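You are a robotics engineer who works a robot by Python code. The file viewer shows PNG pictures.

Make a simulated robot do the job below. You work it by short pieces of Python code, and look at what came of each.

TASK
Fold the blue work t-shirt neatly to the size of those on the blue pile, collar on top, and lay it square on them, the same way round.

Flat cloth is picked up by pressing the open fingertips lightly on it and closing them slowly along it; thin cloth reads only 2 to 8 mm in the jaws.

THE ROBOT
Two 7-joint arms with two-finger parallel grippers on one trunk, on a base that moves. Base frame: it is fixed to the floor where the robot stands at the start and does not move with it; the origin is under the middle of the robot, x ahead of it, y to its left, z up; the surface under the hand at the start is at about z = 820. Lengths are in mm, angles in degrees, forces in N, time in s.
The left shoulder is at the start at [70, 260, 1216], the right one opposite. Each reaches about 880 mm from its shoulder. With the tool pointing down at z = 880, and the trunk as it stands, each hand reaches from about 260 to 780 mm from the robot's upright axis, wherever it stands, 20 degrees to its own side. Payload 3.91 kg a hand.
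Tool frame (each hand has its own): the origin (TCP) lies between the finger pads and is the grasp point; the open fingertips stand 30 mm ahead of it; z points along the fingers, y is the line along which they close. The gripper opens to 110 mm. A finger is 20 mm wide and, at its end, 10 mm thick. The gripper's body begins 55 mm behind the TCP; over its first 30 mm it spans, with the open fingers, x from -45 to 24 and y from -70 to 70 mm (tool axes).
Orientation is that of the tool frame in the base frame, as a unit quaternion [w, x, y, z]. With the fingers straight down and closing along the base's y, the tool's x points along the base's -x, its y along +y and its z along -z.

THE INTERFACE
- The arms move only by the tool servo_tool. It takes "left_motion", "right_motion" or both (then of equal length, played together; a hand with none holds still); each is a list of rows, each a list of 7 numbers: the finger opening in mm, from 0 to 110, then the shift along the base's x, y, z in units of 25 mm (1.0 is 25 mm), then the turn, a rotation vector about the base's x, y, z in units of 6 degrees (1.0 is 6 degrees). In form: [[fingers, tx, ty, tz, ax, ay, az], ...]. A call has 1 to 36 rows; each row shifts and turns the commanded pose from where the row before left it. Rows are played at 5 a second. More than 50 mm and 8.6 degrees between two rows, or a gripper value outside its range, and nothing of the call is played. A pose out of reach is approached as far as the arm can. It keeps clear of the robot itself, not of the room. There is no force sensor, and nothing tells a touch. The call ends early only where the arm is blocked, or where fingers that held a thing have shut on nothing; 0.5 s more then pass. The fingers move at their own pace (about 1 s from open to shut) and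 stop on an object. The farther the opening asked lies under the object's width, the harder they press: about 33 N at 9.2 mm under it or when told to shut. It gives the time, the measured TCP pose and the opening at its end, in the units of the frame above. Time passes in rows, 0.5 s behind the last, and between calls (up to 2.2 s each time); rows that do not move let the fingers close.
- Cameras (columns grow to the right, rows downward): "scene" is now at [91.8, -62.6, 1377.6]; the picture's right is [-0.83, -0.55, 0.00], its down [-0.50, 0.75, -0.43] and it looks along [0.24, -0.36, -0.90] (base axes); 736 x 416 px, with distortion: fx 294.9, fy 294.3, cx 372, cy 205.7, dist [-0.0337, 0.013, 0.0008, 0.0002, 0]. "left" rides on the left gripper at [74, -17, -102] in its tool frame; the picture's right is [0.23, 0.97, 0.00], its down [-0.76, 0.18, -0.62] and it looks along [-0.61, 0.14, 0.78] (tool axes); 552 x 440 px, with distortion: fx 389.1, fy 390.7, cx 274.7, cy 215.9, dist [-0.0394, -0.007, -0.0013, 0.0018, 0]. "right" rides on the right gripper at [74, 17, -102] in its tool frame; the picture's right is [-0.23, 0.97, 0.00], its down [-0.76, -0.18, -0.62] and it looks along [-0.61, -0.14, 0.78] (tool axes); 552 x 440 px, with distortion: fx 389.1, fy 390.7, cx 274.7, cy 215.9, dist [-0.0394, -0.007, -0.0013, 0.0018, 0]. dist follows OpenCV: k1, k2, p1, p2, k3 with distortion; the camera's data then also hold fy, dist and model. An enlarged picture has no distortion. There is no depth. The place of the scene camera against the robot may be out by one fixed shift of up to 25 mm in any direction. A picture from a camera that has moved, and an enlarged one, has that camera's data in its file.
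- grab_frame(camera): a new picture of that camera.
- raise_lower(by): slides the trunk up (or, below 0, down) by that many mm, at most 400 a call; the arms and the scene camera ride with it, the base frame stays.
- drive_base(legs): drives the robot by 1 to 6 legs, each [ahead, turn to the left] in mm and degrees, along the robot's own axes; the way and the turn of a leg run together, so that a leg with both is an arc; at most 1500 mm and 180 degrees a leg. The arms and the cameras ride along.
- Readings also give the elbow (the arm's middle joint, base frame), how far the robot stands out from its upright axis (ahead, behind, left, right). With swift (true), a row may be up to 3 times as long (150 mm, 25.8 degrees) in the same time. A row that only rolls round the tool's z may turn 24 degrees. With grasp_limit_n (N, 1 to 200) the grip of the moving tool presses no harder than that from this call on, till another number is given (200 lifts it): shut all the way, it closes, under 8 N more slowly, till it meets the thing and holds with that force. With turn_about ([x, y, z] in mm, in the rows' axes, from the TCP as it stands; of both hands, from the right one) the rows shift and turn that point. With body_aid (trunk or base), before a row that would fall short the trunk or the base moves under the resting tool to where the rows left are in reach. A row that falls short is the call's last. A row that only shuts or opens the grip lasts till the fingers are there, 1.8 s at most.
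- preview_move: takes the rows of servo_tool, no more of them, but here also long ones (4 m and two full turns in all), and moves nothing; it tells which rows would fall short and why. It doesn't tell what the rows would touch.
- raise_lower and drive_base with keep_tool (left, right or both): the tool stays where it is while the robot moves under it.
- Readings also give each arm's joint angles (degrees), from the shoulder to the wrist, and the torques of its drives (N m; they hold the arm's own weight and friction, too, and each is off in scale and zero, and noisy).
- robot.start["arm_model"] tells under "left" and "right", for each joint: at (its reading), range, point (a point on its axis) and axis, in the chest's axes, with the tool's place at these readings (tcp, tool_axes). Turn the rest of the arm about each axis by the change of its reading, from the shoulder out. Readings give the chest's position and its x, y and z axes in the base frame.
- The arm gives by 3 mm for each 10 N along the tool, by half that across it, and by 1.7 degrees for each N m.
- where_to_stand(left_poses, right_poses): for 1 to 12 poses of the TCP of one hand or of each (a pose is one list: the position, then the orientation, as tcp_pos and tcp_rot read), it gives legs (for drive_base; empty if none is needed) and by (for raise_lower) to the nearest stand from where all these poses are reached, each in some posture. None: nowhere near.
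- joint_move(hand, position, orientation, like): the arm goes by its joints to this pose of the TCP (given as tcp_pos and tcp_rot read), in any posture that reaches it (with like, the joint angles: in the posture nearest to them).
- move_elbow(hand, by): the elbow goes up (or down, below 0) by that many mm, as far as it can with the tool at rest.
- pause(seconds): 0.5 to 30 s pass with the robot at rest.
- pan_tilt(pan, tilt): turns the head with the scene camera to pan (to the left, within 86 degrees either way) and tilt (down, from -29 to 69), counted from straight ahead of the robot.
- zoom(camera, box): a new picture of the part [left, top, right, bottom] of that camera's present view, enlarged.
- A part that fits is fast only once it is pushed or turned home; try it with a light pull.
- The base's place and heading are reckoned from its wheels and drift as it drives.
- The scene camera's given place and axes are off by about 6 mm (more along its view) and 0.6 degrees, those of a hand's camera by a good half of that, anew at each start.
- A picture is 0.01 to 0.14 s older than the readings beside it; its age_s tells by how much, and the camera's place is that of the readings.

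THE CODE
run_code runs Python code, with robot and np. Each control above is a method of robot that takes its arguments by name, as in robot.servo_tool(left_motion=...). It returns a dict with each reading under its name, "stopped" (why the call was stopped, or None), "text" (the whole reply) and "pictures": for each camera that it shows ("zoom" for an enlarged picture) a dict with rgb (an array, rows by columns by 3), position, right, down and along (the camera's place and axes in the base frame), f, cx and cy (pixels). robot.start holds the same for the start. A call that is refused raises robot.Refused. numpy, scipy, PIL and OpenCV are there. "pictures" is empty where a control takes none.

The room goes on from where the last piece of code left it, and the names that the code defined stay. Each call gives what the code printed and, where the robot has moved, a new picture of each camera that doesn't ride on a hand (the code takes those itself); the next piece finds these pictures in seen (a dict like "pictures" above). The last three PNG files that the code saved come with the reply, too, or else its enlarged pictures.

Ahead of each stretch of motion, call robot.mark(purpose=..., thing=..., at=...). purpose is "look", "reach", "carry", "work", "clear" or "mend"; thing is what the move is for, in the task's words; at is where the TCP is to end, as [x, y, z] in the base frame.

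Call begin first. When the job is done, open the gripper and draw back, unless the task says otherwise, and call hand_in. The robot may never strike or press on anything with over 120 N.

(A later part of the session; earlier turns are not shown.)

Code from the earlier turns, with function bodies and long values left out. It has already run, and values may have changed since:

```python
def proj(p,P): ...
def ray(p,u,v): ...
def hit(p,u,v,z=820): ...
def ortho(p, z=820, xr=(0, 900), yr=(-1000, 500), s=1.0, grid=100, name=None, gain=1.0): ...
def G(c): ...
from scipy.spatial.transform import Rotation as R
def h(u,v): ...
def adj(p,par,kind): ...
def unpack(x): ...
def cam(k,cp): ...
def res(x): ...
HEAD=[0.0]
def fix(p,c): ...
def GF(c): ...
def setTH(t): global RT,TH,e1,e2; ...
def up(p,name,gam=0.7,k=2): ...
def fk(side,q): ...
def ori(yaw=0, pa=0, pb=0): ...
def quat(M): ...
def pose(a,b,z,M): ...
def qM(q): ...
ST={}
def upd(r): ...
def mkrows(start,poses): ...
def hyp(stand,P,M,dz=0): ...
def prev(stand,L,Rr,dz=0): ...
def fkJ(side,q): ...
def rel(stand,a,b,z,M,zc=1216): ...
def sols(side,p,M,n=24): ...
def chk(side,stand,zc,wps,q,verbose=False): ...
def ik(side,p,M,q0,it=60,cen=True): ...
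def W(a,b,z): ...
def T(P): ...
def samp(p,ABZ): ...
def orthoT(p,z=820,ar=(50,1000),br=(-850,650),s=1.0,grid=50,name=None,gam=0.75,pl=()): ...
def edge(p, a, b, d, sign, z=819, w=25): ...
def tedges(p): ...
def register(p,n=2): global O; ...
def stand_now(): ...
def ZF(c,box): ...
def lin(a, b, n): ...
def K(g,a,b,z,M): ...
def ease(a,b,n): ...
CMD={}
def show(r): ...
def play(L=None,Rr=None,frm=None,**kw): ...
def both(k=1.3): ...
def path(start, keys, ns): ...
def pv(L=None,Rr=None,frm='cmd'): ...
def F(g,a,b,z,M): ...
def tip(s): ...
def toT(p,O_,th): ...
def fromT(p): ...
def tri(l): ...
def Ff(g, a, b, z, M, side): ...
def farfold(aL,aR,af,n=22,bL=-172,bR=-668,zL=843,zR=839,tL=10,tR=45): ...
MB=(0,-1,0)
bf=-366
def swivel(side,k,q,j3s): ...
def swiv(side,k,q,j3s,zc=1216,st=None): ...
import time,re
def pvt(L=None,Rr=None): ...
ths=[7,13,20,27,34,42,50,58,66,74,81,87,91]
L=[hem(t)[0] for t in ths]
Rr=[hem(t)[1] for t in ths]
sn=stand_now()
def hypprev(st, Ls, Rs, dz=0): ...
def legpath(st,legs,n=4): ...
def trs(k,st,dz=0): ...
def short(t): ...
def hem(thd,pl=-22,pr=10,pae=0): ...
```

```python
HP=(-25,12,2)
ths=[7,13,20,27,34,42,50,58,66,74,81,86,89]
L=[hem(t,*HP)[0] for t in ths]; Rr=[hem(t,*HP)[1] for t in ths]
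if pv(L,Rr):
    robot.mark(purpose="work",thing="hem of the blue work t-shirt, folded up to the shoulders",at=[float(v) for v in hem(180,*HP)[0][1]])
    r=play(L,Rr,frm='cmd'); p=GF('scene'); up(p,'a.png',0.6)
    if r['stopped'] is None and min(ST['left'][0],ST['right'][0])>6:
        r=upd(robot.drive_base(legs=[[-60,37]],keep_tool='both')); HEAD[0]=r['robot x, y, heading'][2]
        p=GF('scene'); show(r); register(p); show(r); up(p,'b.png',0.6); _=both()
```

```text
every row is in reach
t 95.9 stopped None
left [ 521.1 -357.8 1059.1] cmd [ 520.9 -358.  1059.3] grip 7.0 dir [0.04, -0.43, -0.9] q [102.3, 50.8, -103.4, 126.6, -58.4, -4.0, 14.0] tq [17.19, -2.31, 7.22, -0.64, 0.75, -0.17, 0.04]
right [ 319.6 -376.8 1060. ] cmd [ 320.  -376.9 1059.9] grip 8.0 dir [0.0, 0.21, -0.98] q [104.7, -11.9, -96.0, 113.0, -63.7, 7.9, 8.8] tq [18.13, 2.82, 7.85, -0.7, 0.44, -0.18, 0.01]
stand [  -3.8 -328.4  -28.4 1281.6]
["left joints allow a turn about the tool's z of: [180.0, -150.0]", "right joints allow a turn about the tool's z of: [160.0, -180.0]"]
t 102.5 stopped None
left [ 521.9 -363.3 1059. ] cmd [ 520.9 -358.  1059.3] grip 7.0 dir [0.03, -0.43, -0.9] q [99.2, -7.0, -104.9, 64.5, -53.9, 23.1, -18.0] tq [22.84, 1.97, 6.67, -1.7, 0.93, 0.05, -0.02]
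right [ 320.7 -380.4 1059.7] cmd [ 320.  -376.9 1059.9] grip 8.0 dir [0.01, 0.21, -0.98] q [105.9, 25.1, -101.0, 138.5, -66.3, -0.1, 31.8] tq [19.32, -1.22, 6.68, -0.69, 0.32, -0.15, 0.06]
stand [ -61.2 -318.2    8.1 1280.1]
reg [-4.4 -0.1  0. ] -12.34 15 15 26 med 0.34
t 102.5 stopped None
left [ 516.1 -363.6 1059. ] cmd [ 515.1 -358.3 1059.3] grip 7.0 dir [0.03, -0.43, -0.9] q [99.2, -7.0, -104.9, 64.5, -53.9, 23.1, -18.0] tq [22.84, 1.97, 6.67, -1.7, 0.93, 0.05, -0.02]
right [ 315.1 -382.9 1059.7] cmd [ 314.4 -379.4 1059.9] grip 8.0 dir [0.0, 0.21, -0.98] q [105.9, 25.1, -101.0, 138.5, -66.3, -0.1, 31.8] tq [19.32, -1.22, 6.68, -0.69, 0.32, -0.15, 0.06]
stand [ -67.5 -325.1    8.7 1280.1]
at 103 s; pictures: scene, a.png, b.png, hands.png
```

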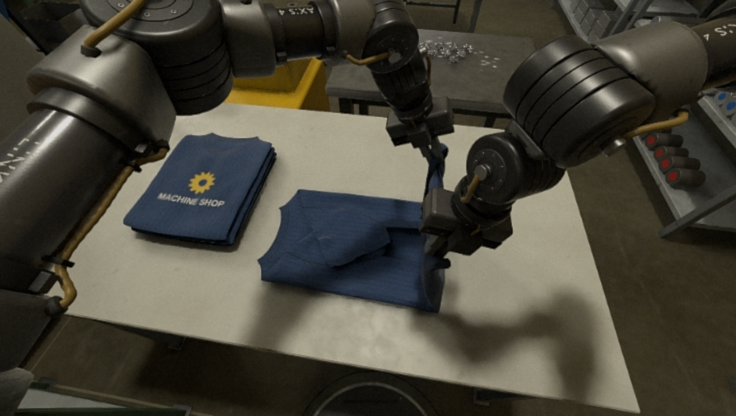

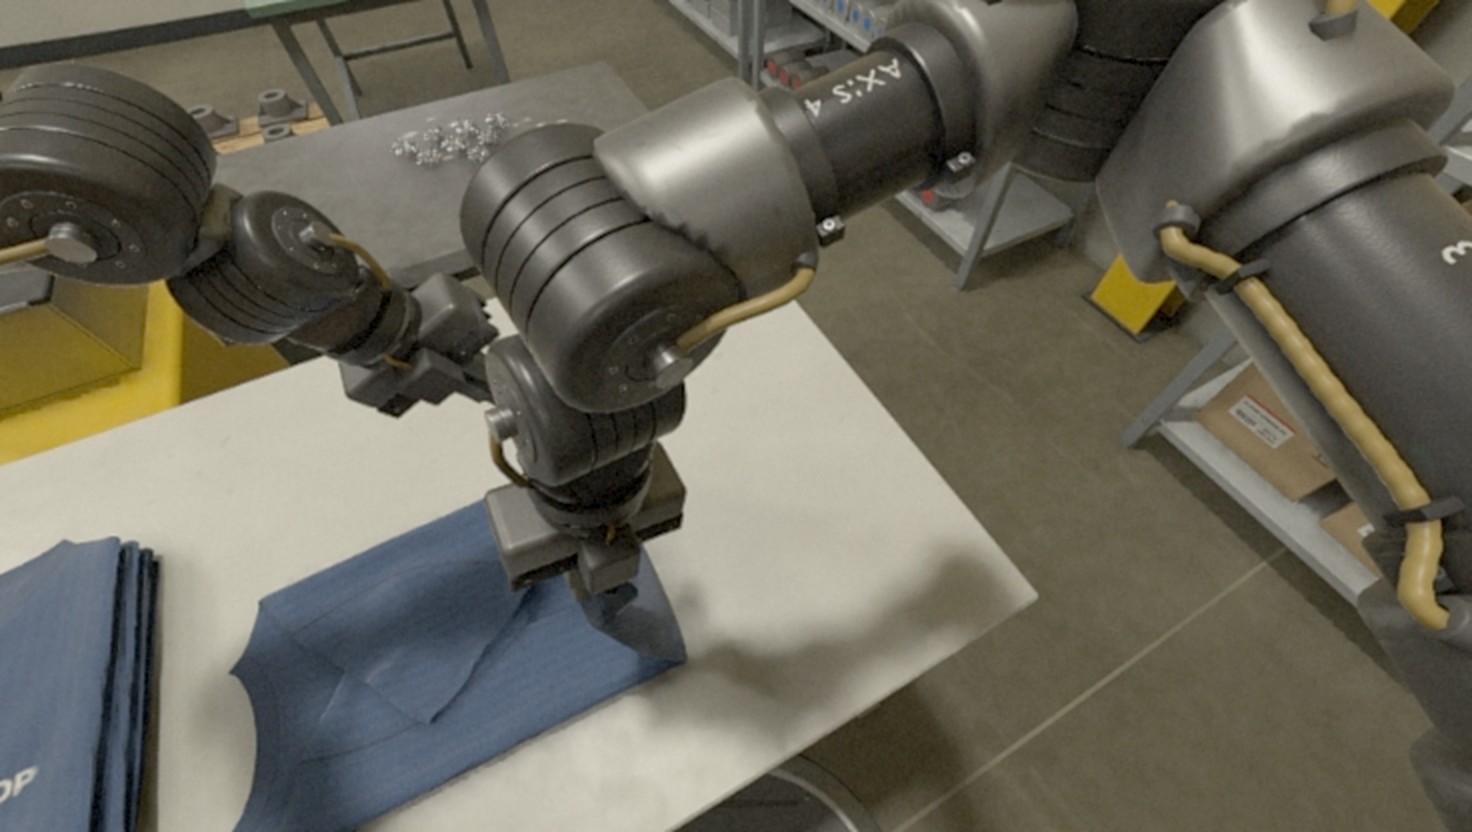

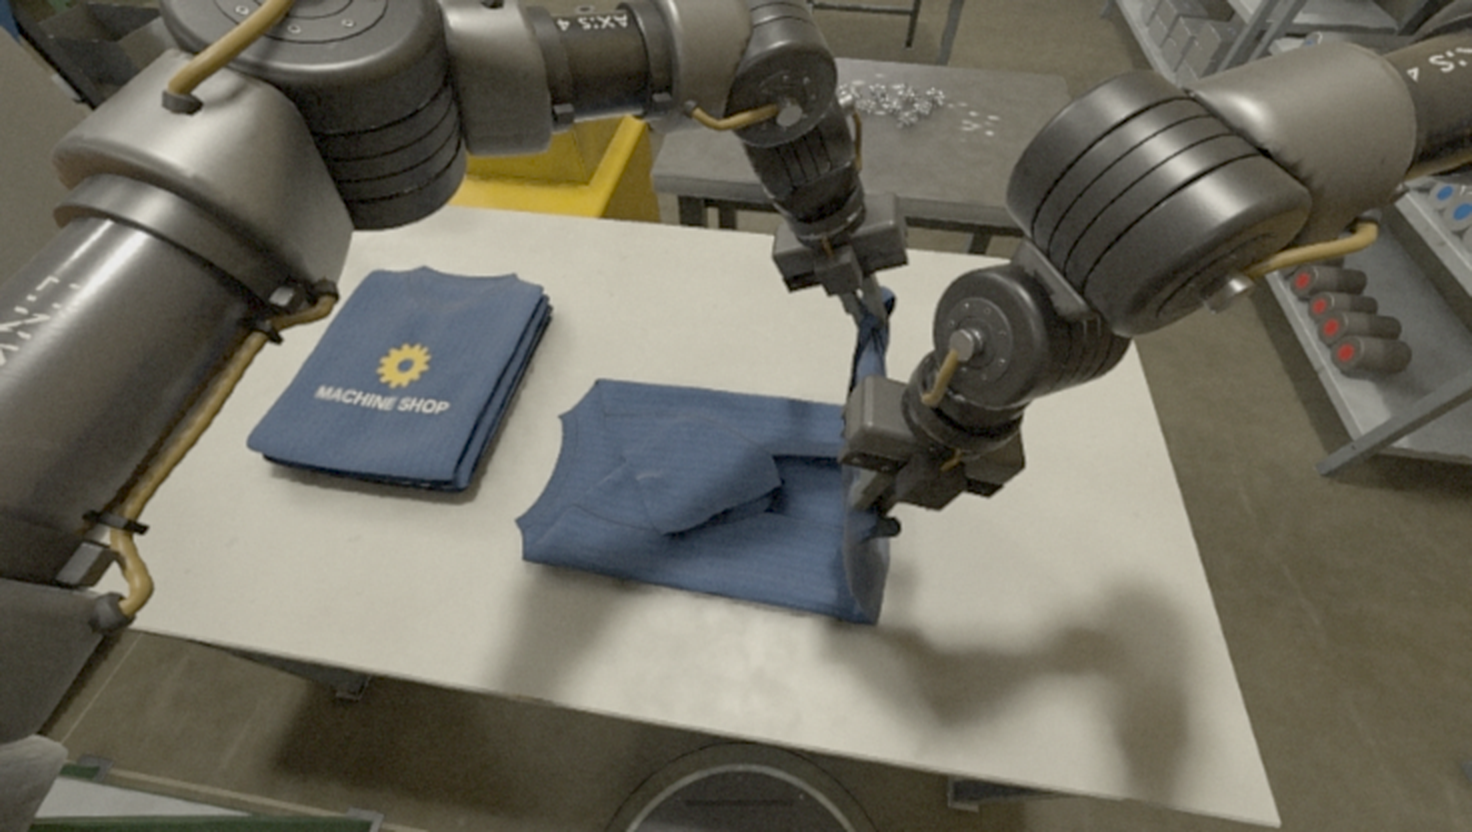

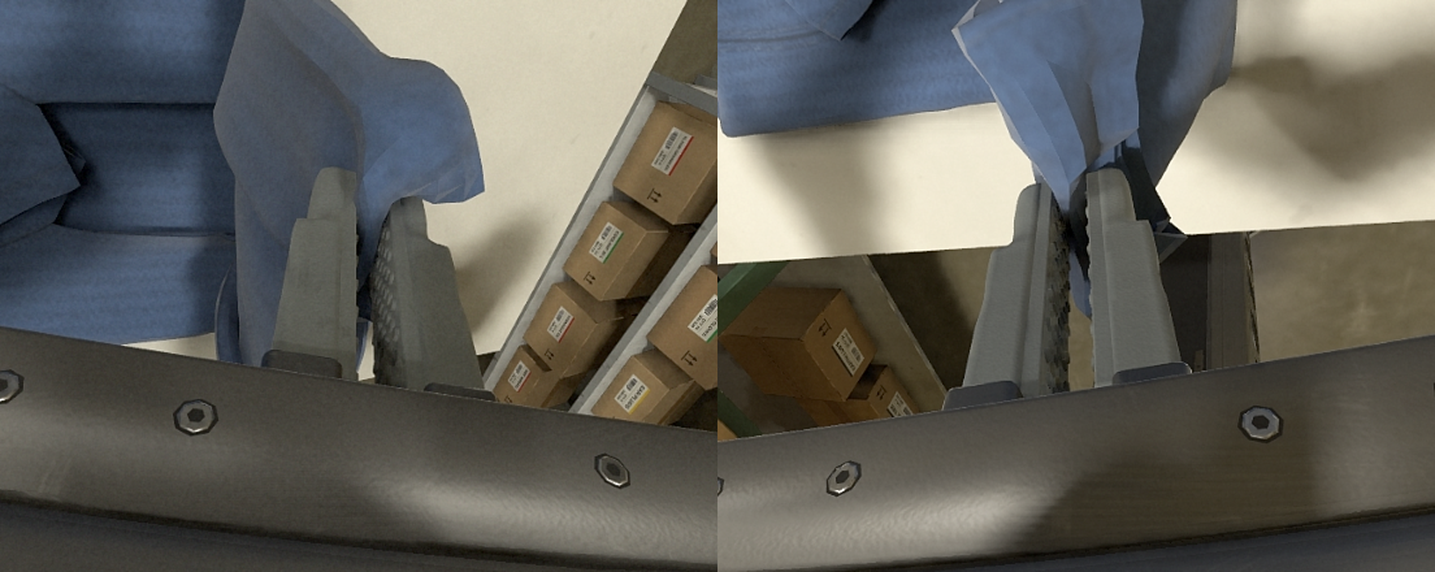

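```python
CMD['left']=ST['left']; CMD['right']=ST['right']
zz=ZF('scene',[240,165,470,325]); orthoT(zz,z=826,ar=(240,620),br=(-480,40),s=2.5,grid=20,name='c.png',gam=0.6)
```

```text
at 103 s; pictures: c.png
```

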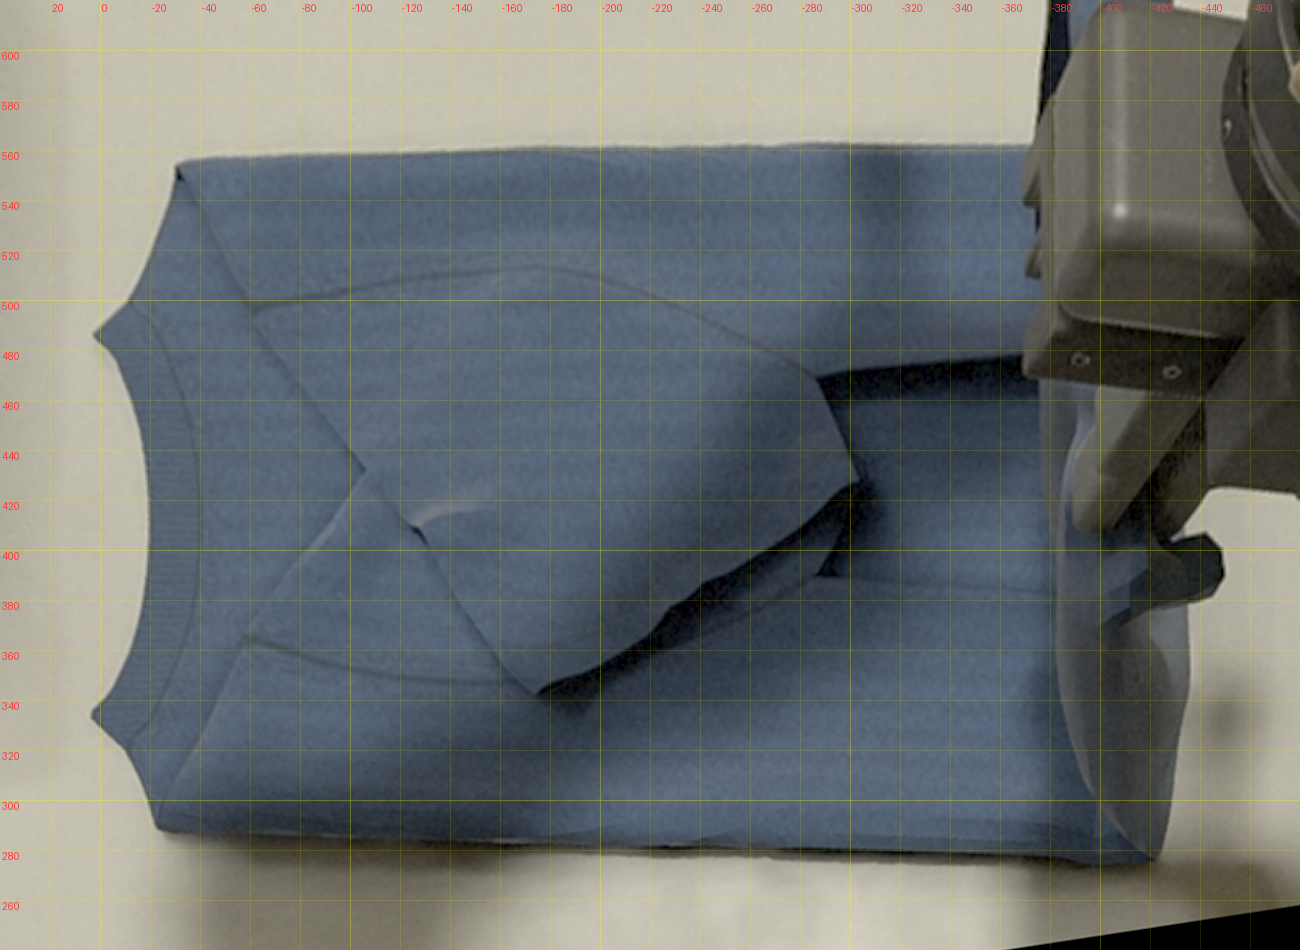

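```python
def hem2(thd):
    th=np.radians(thd); out=[]
    for a_,r_,pa,pb in ((518,267,2,np.interp(thd,[90,180],[-25,-20])),(317,265,0,np.interp(thd,[90,180],[12,8]))):
        out.append(F(0,a_,bf-r_*np.cos(th),826+0.78*r_*np.sin(th)+24*(thd/180)**2,ori(180,pa,pb)))
    return out
ths=[92,98,105,113,121,129,137,145,152,159,165,170,174,177,179,180]
L=[hem2(t)[0] for t in ths]; Rr=[hem2(t)[1] for t in ths]
if pv(L,Rr):
    r=play(L,Rr); _=both()
    zz=ZF('scene',[240,165,470,325]); up(zz,'z.png',0.6); orthoT(zz,z=834,ar=(240,620),br=(-480,40),s=2.5,grid=20,name='c.png',gam=0.6)
```

```text
every row is in reach
t 106.5 stopped None
left [517.  -88.9 878.3] cmd [517.  -88.7 878.2] grip 7.0 dir [0.04, -0.34, -0.94] q [86.0, 18.3, -118.5, 67.5, -45.0, 19.9, -42.5] tq [24.32, 0.14, 5.79, -0.69, 0.48, 0.08, 0.04]
right [ 317.2 -105.   879.6] cmd [ 317.  -105.2  879.7] grip 8.0 dir [-0.0, 0.14, -0.99] q [83.7, -21.4, -113.0, 74.7, -60.7, -2.4, 15.6] tq [20.69, -2.88, 6.7, -0.1, 0.15, -0.02, -0.06]
stand [ -67.6 -324.9    8.7 1279.4]
["left joints allow a turn about the tool's z of: [150.0, -240.0]", "right joints allow a turn about the tool's z of: [170.0, -190.0]"]
at 107 s; pictures: scene, hands.png, z.png, c.png
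```

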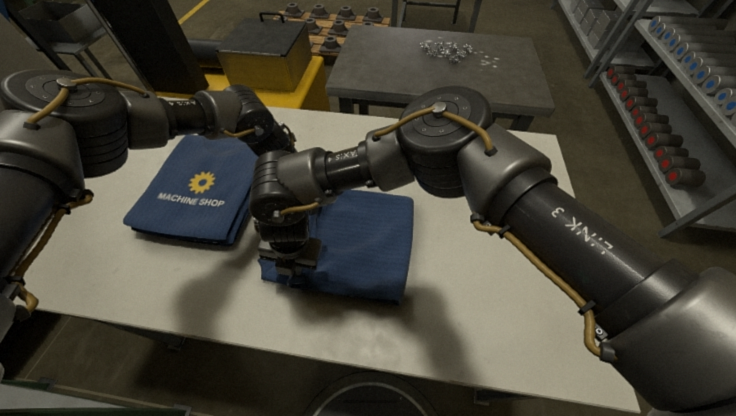

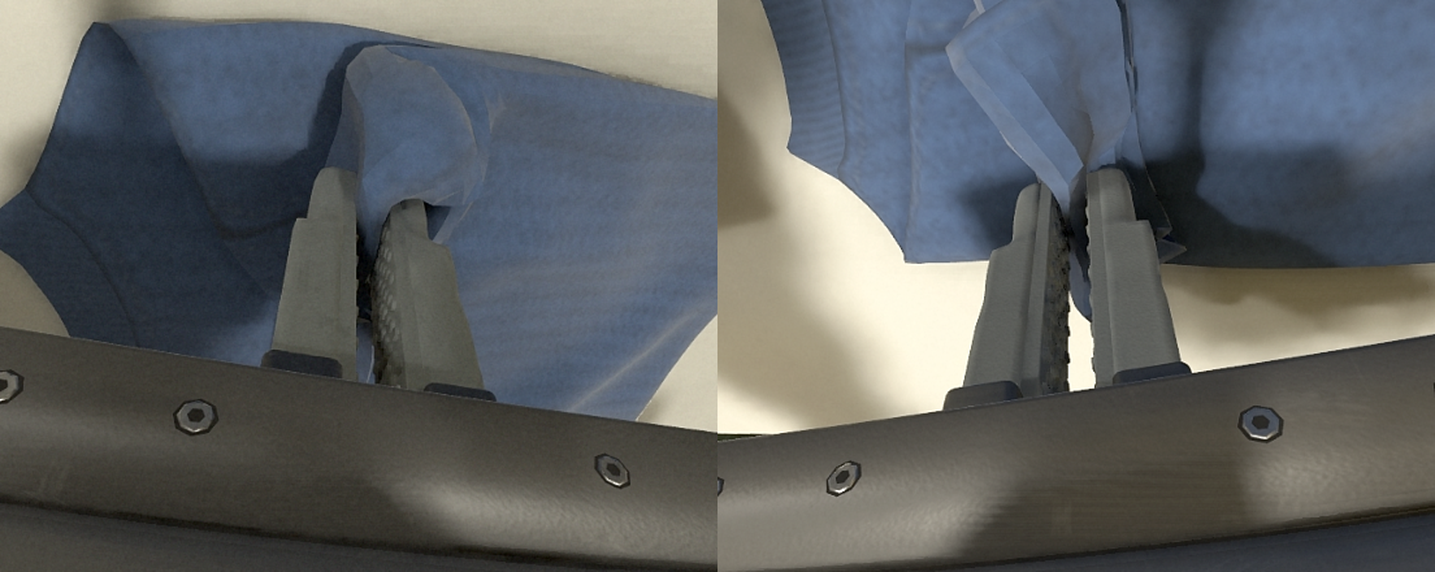

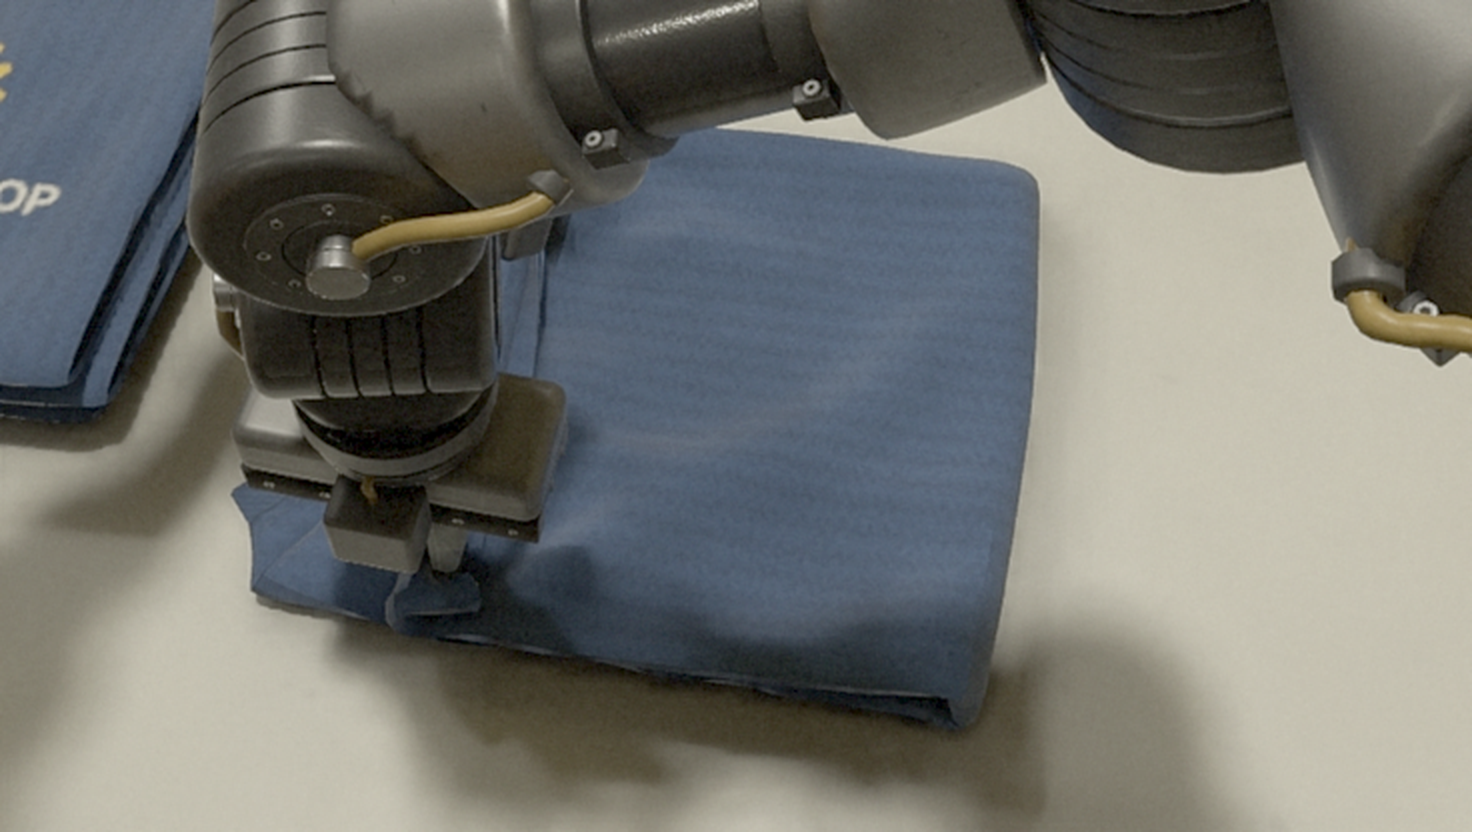

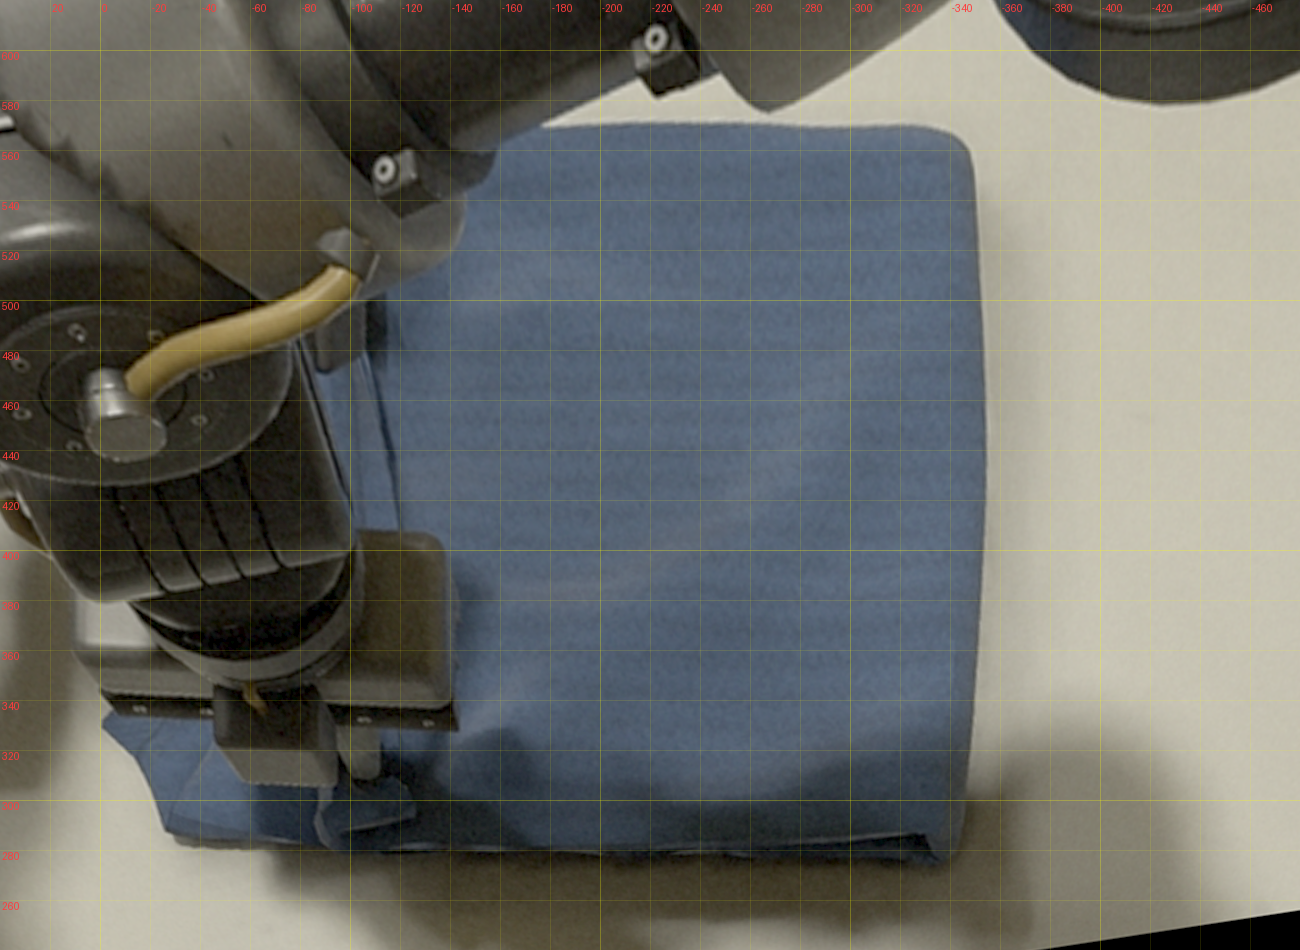

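```python
L=[Ff(g,518,-102,851,ori(180,2,pb),MB) for g,pb in ((16,-18),(28,-14),(40,-10),(50,-7))]
Rr=[Ff(g,317,-105,850,ori(180,0,pb),MB) for g,pb in ((16,9),(28,11),(40,13),(50,15))]
L+=path(L[-1],[Ff(50,518,-70,850,ori(180,2,0),MB),Ff(50,518,-38,848,ori(180,2,4),MB),Ff(50,518,-34,900,ori(180,2,4),MB)],[4,4,3])
Rr+=path(Rr[-1],[Ff(46,317,-72,850,ori(180,0,22),MB),Ff(42,317,-40,848,ori(180,0,29),MB),Ff(42,317,-45,900,ori(180,0,29),MB)],[4,4,3])
L2=ease(L[-1],K(50,518,-150,945,ori(180,2,0)),6); R2=ease(Rr[-1],K(50,310,-330,945,ori(180,0,14)),8); L2+=[L2[-1]]*2
if pv(L+L2,Rr+R2):
    robot.mark(purpose="clear",thing="hem of the blue work t-shirt",at=[float(v) for v in L2[-1][1]])
    r=play(L+L2,Rr+R2,frm='cmd'); _=both()
    zz=ZF('scene',[240,165,470,325]); up(zz,'z.png',0.6); orthoT(zz,z=834,ar=(240,620),br=(-480,40),s=2.5,grid=20,name='c.png',gam=0.6)
```

```text
every row is in reach
t 112.0 stopped None
left [ 518.4 -150.   945.2] cmd [ 518. -150.  945.] grip 49.8 dir [0.04, 0.0, -1.0] q [95.6, 2.6, -120.3, 69.0, -62.5, 13.6, -29.9] tq [23.79, 0.83, 5.16, -1.99, 0.08, -0.13, 0.02]
right [ 309.1 -329.8  944.5] cmd [ 310. -330.  945.] grip 50.2 dir [0.0, 0.24, -0.97] q [92.2, 15.1, -112.3, 127.0, -58.3, -17.5, 25.1] tq [20.71, -1.0, 6.77, 0.89, 0.26, -0.13, 0.04]
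stand [ -67.6 -324.7    8.7 1280.2]
["left joints allow a turn about the tool's z of: [160.0, -210.0]", "right joints allow a turn about the tool's z of: [140.0, -190.0]"]
at 112 s; pictures: scene, hands.png, z.png, c.png
```

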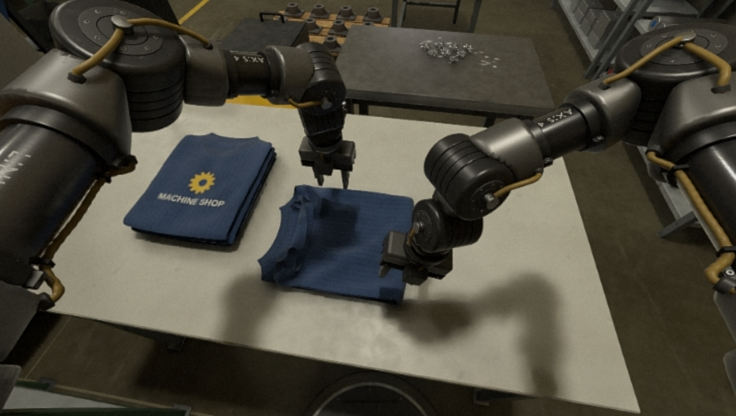

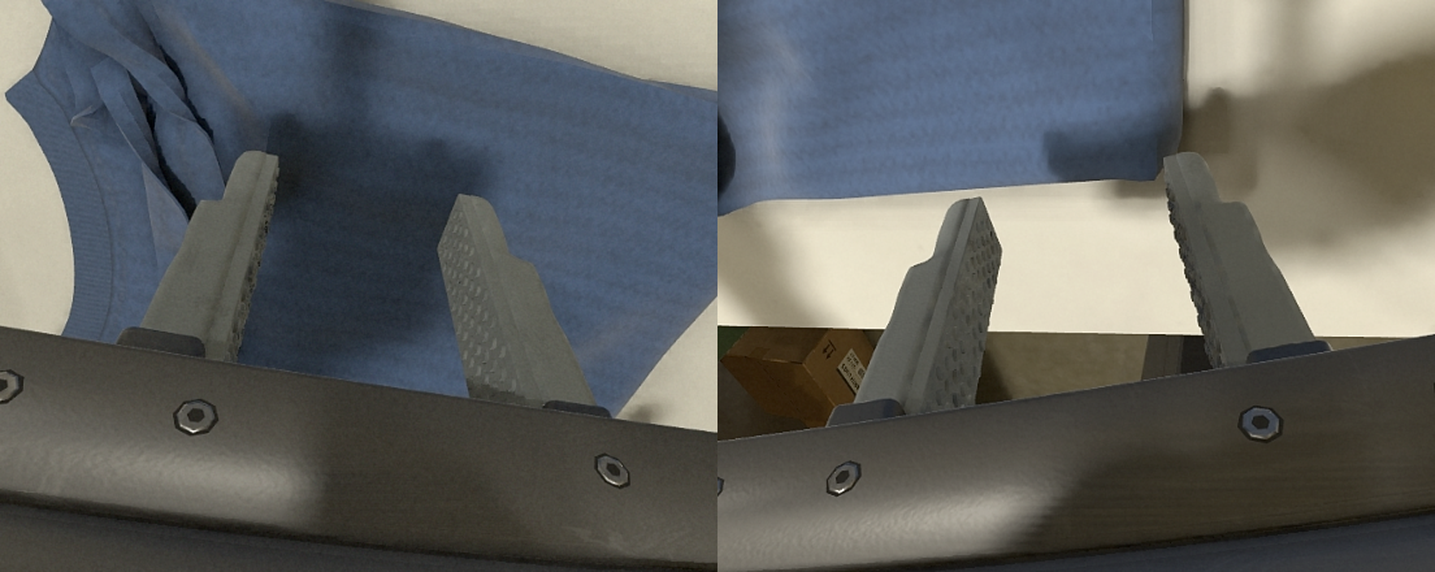

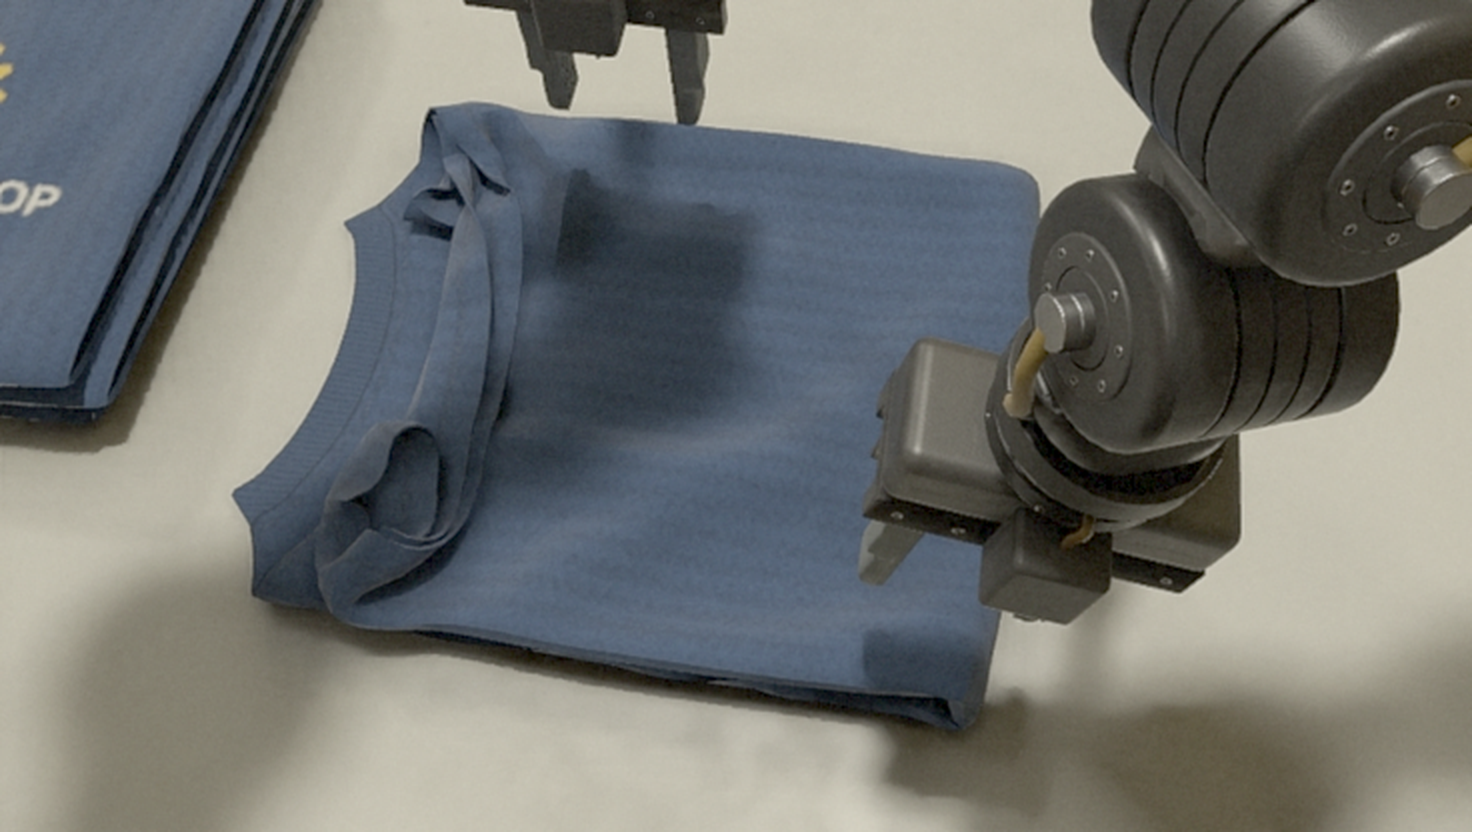

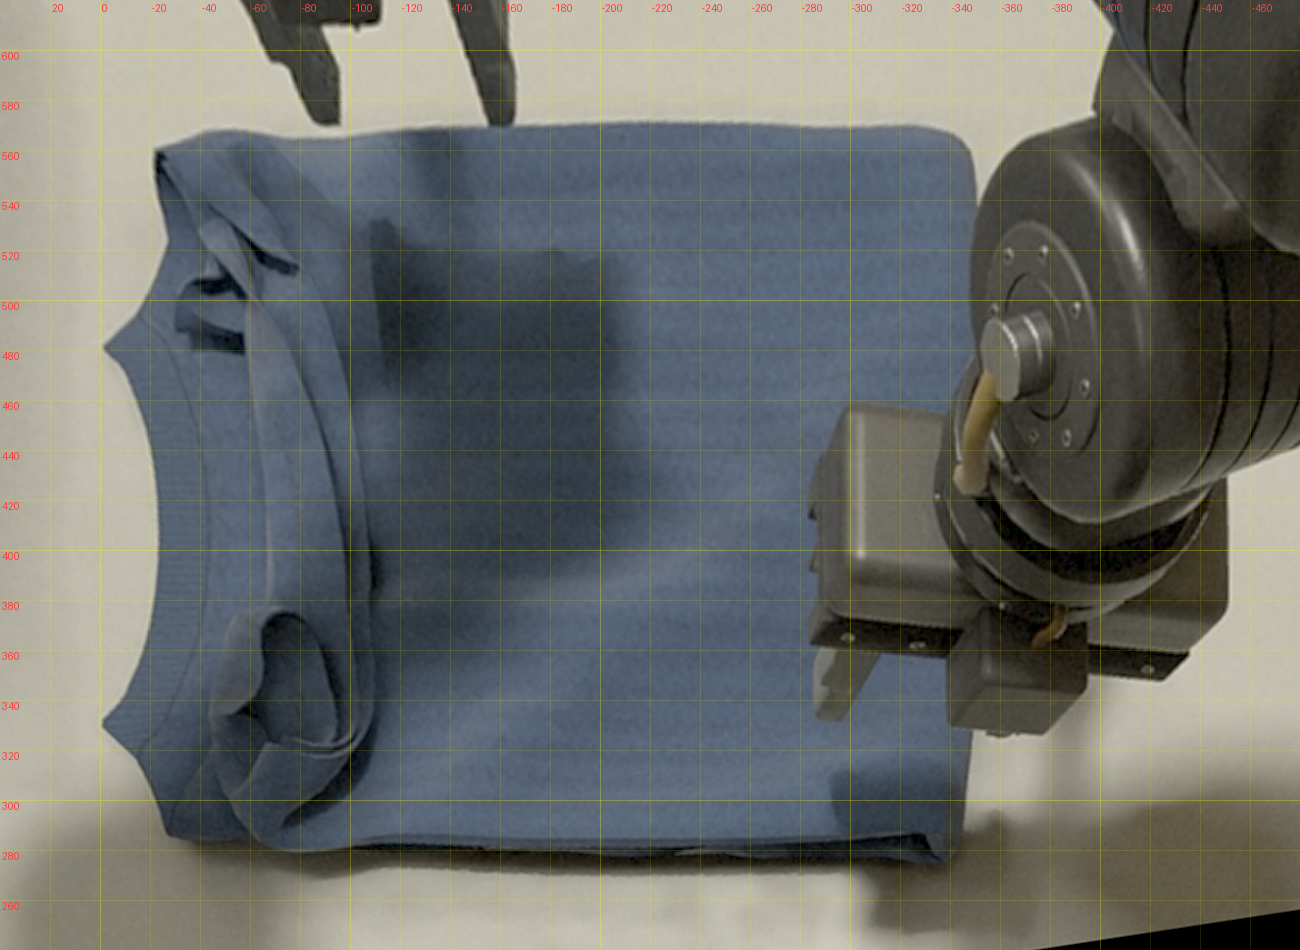

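```python
def iron(start,a_,b_,zpin,M,side,gmax=108,n0=7,zh=885):
    L=path(start,[Ff(12,a_,b_,zh,M,side),Ff(12,a_,b_,zpin+12,M,side),Ff(12,a_,b_,zpin-1.5,M,side)],[n0,3,3]); L+=[L[-1]]
    L+=[Ff(g,a_,b_,zpin-1.5,M,side) for g in list(range(24,gmax+1,12))+[gmax]]
    L+=path(L[-1],[Ff(gmax,a_,b_,zpin+12,M,side),Ff(gmax,a_,b_,zh+15,M,side)],[2,3]); return L
L=iron(CMD['left'],348,-138,830.5,ori(180,0,1.5),MB)
Rr=path(CMD['right'],[K(50,310,-400,945,ori(180,0,14))],[6]); Rr+=[Rr[-1]]*(len(L)-len(Rr))
if pv(L,Rr):
    robot.mark(purpose="work",thing="hem of the blue work t-shirt, smoothed",at=[float(v) for v in L[-1][1]])
    r=play(L,Rr,frm='cmd'); _=both()
    zz=ZF('scene',[240,165,470,325]); up(zz,'z.png',0.6)
```

```text
every row is in reach
t 118.0 stopped None
left [347.9 -84.1 931.9] cmd [348.  -84.8 931.4] grip 107.7 dir [0.0, 0.03, -1.0] q [96.9, 21.4, -119.7, 114.4, -64.2, -5.3, -8.5] tq [20.29, -0.45, 5.66, 0.38, -0.03, -0.03, 0.05]
right [ 309.1 -399.9  945.2] cmd [ 310. -400.  945.] grip 50.2 dir [0.0, 0.24, -0.97] q [92.2, 26.8, -114.0, 134.1, -58.1, -19.5, 19.2] tq [19.67, -1.02, 6.21, 1.32, 0.34, -0.25, 0.04]
stand [ -68.1 -325.     8.7 1280.1]
["left joints allow a turn about the tool's z of: [170.0, -180.0]", "right joints allow a turn about the tool's z of: [150.0, -190.0]"]
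at 118 s; pictures: scene, hands.png, z.png
```

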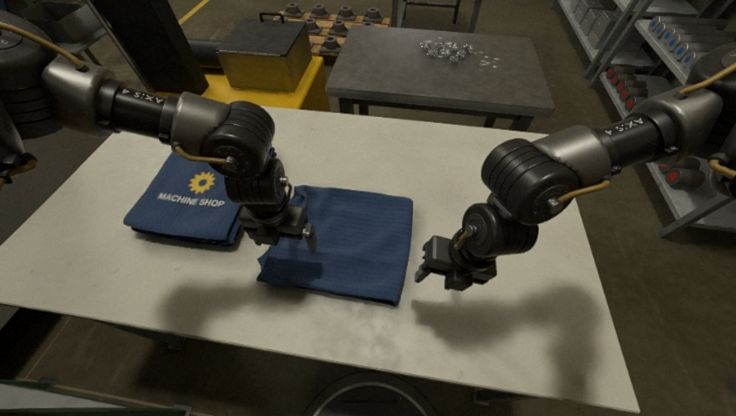

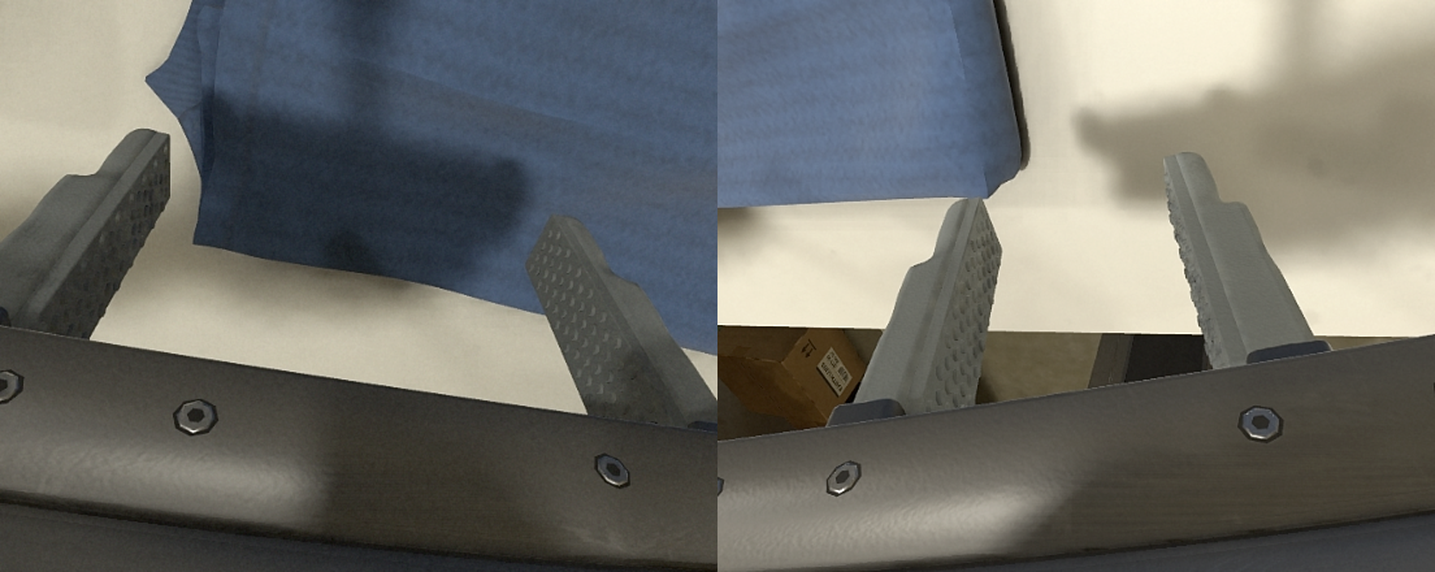

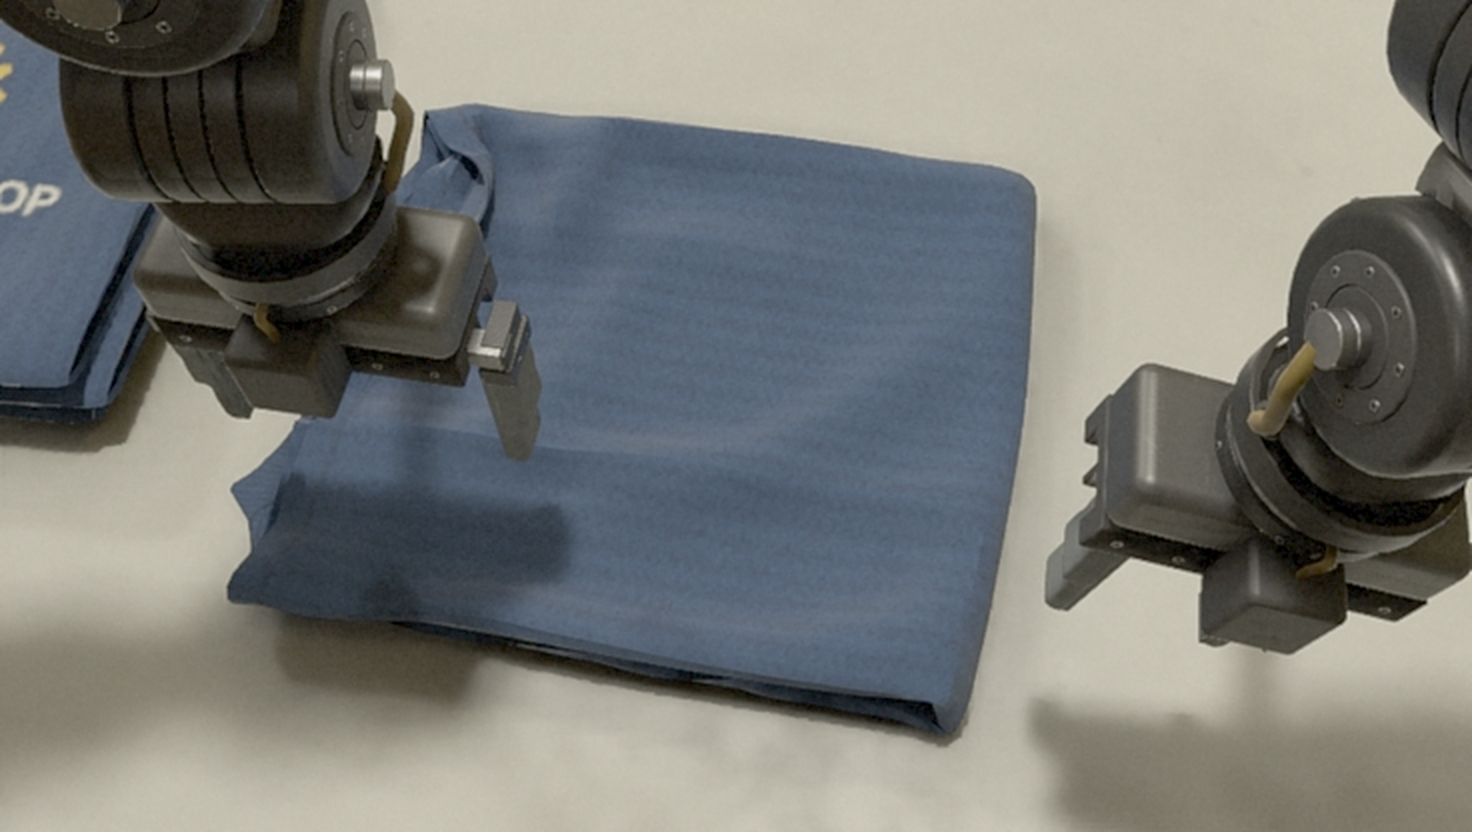

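```python
L=iron(CMD['left'],503,-130,831,ori(180,0,1.5),MB,n0=6)
if pv(L):
    r=play(L,None,frm='cmd'); _=both()
    zz=ZF('scene',[240,165,470,325]); up(zz,'z.png',0.6); orthoT(zz,z=836,ar=(240,620),br=(-480,40),s=2.5,grid=20,name='c.png',gam=0.6)
```

```text
every row is in reach
t 123.9 stopped None
left [503.4 -76.3 932.7] cmd [503.  -76.8 931.4] grip 108.3 dir [0.0, 0.03, -1.0] q [95.4, 10.7, -122.3, 73.3, -62.3, 12.7, -34.2] tq [23.66, -0.46, 4.9, -2.03, -0.15, 0.01, -0.01]
right [ 308.8 -400.3  944.8] cmd [ 310. -400.  945.] grip 50.2 dir [0.0, 0.24, -0.97] q [92.0, 26.8, -114.1, 134.1, -58.1, -19.7, 19.2] tq [20.05, -0.77, 6.15, 1.79, 0.28, -0.17, 0.05]
stand [ -67.8 -325.     8.7 1280.7]
["left joints allow a turn about the tool's z of: [150.0, -220.0]"]
at 124 s; pictures: scene, hands.png, z.png, c.png
```

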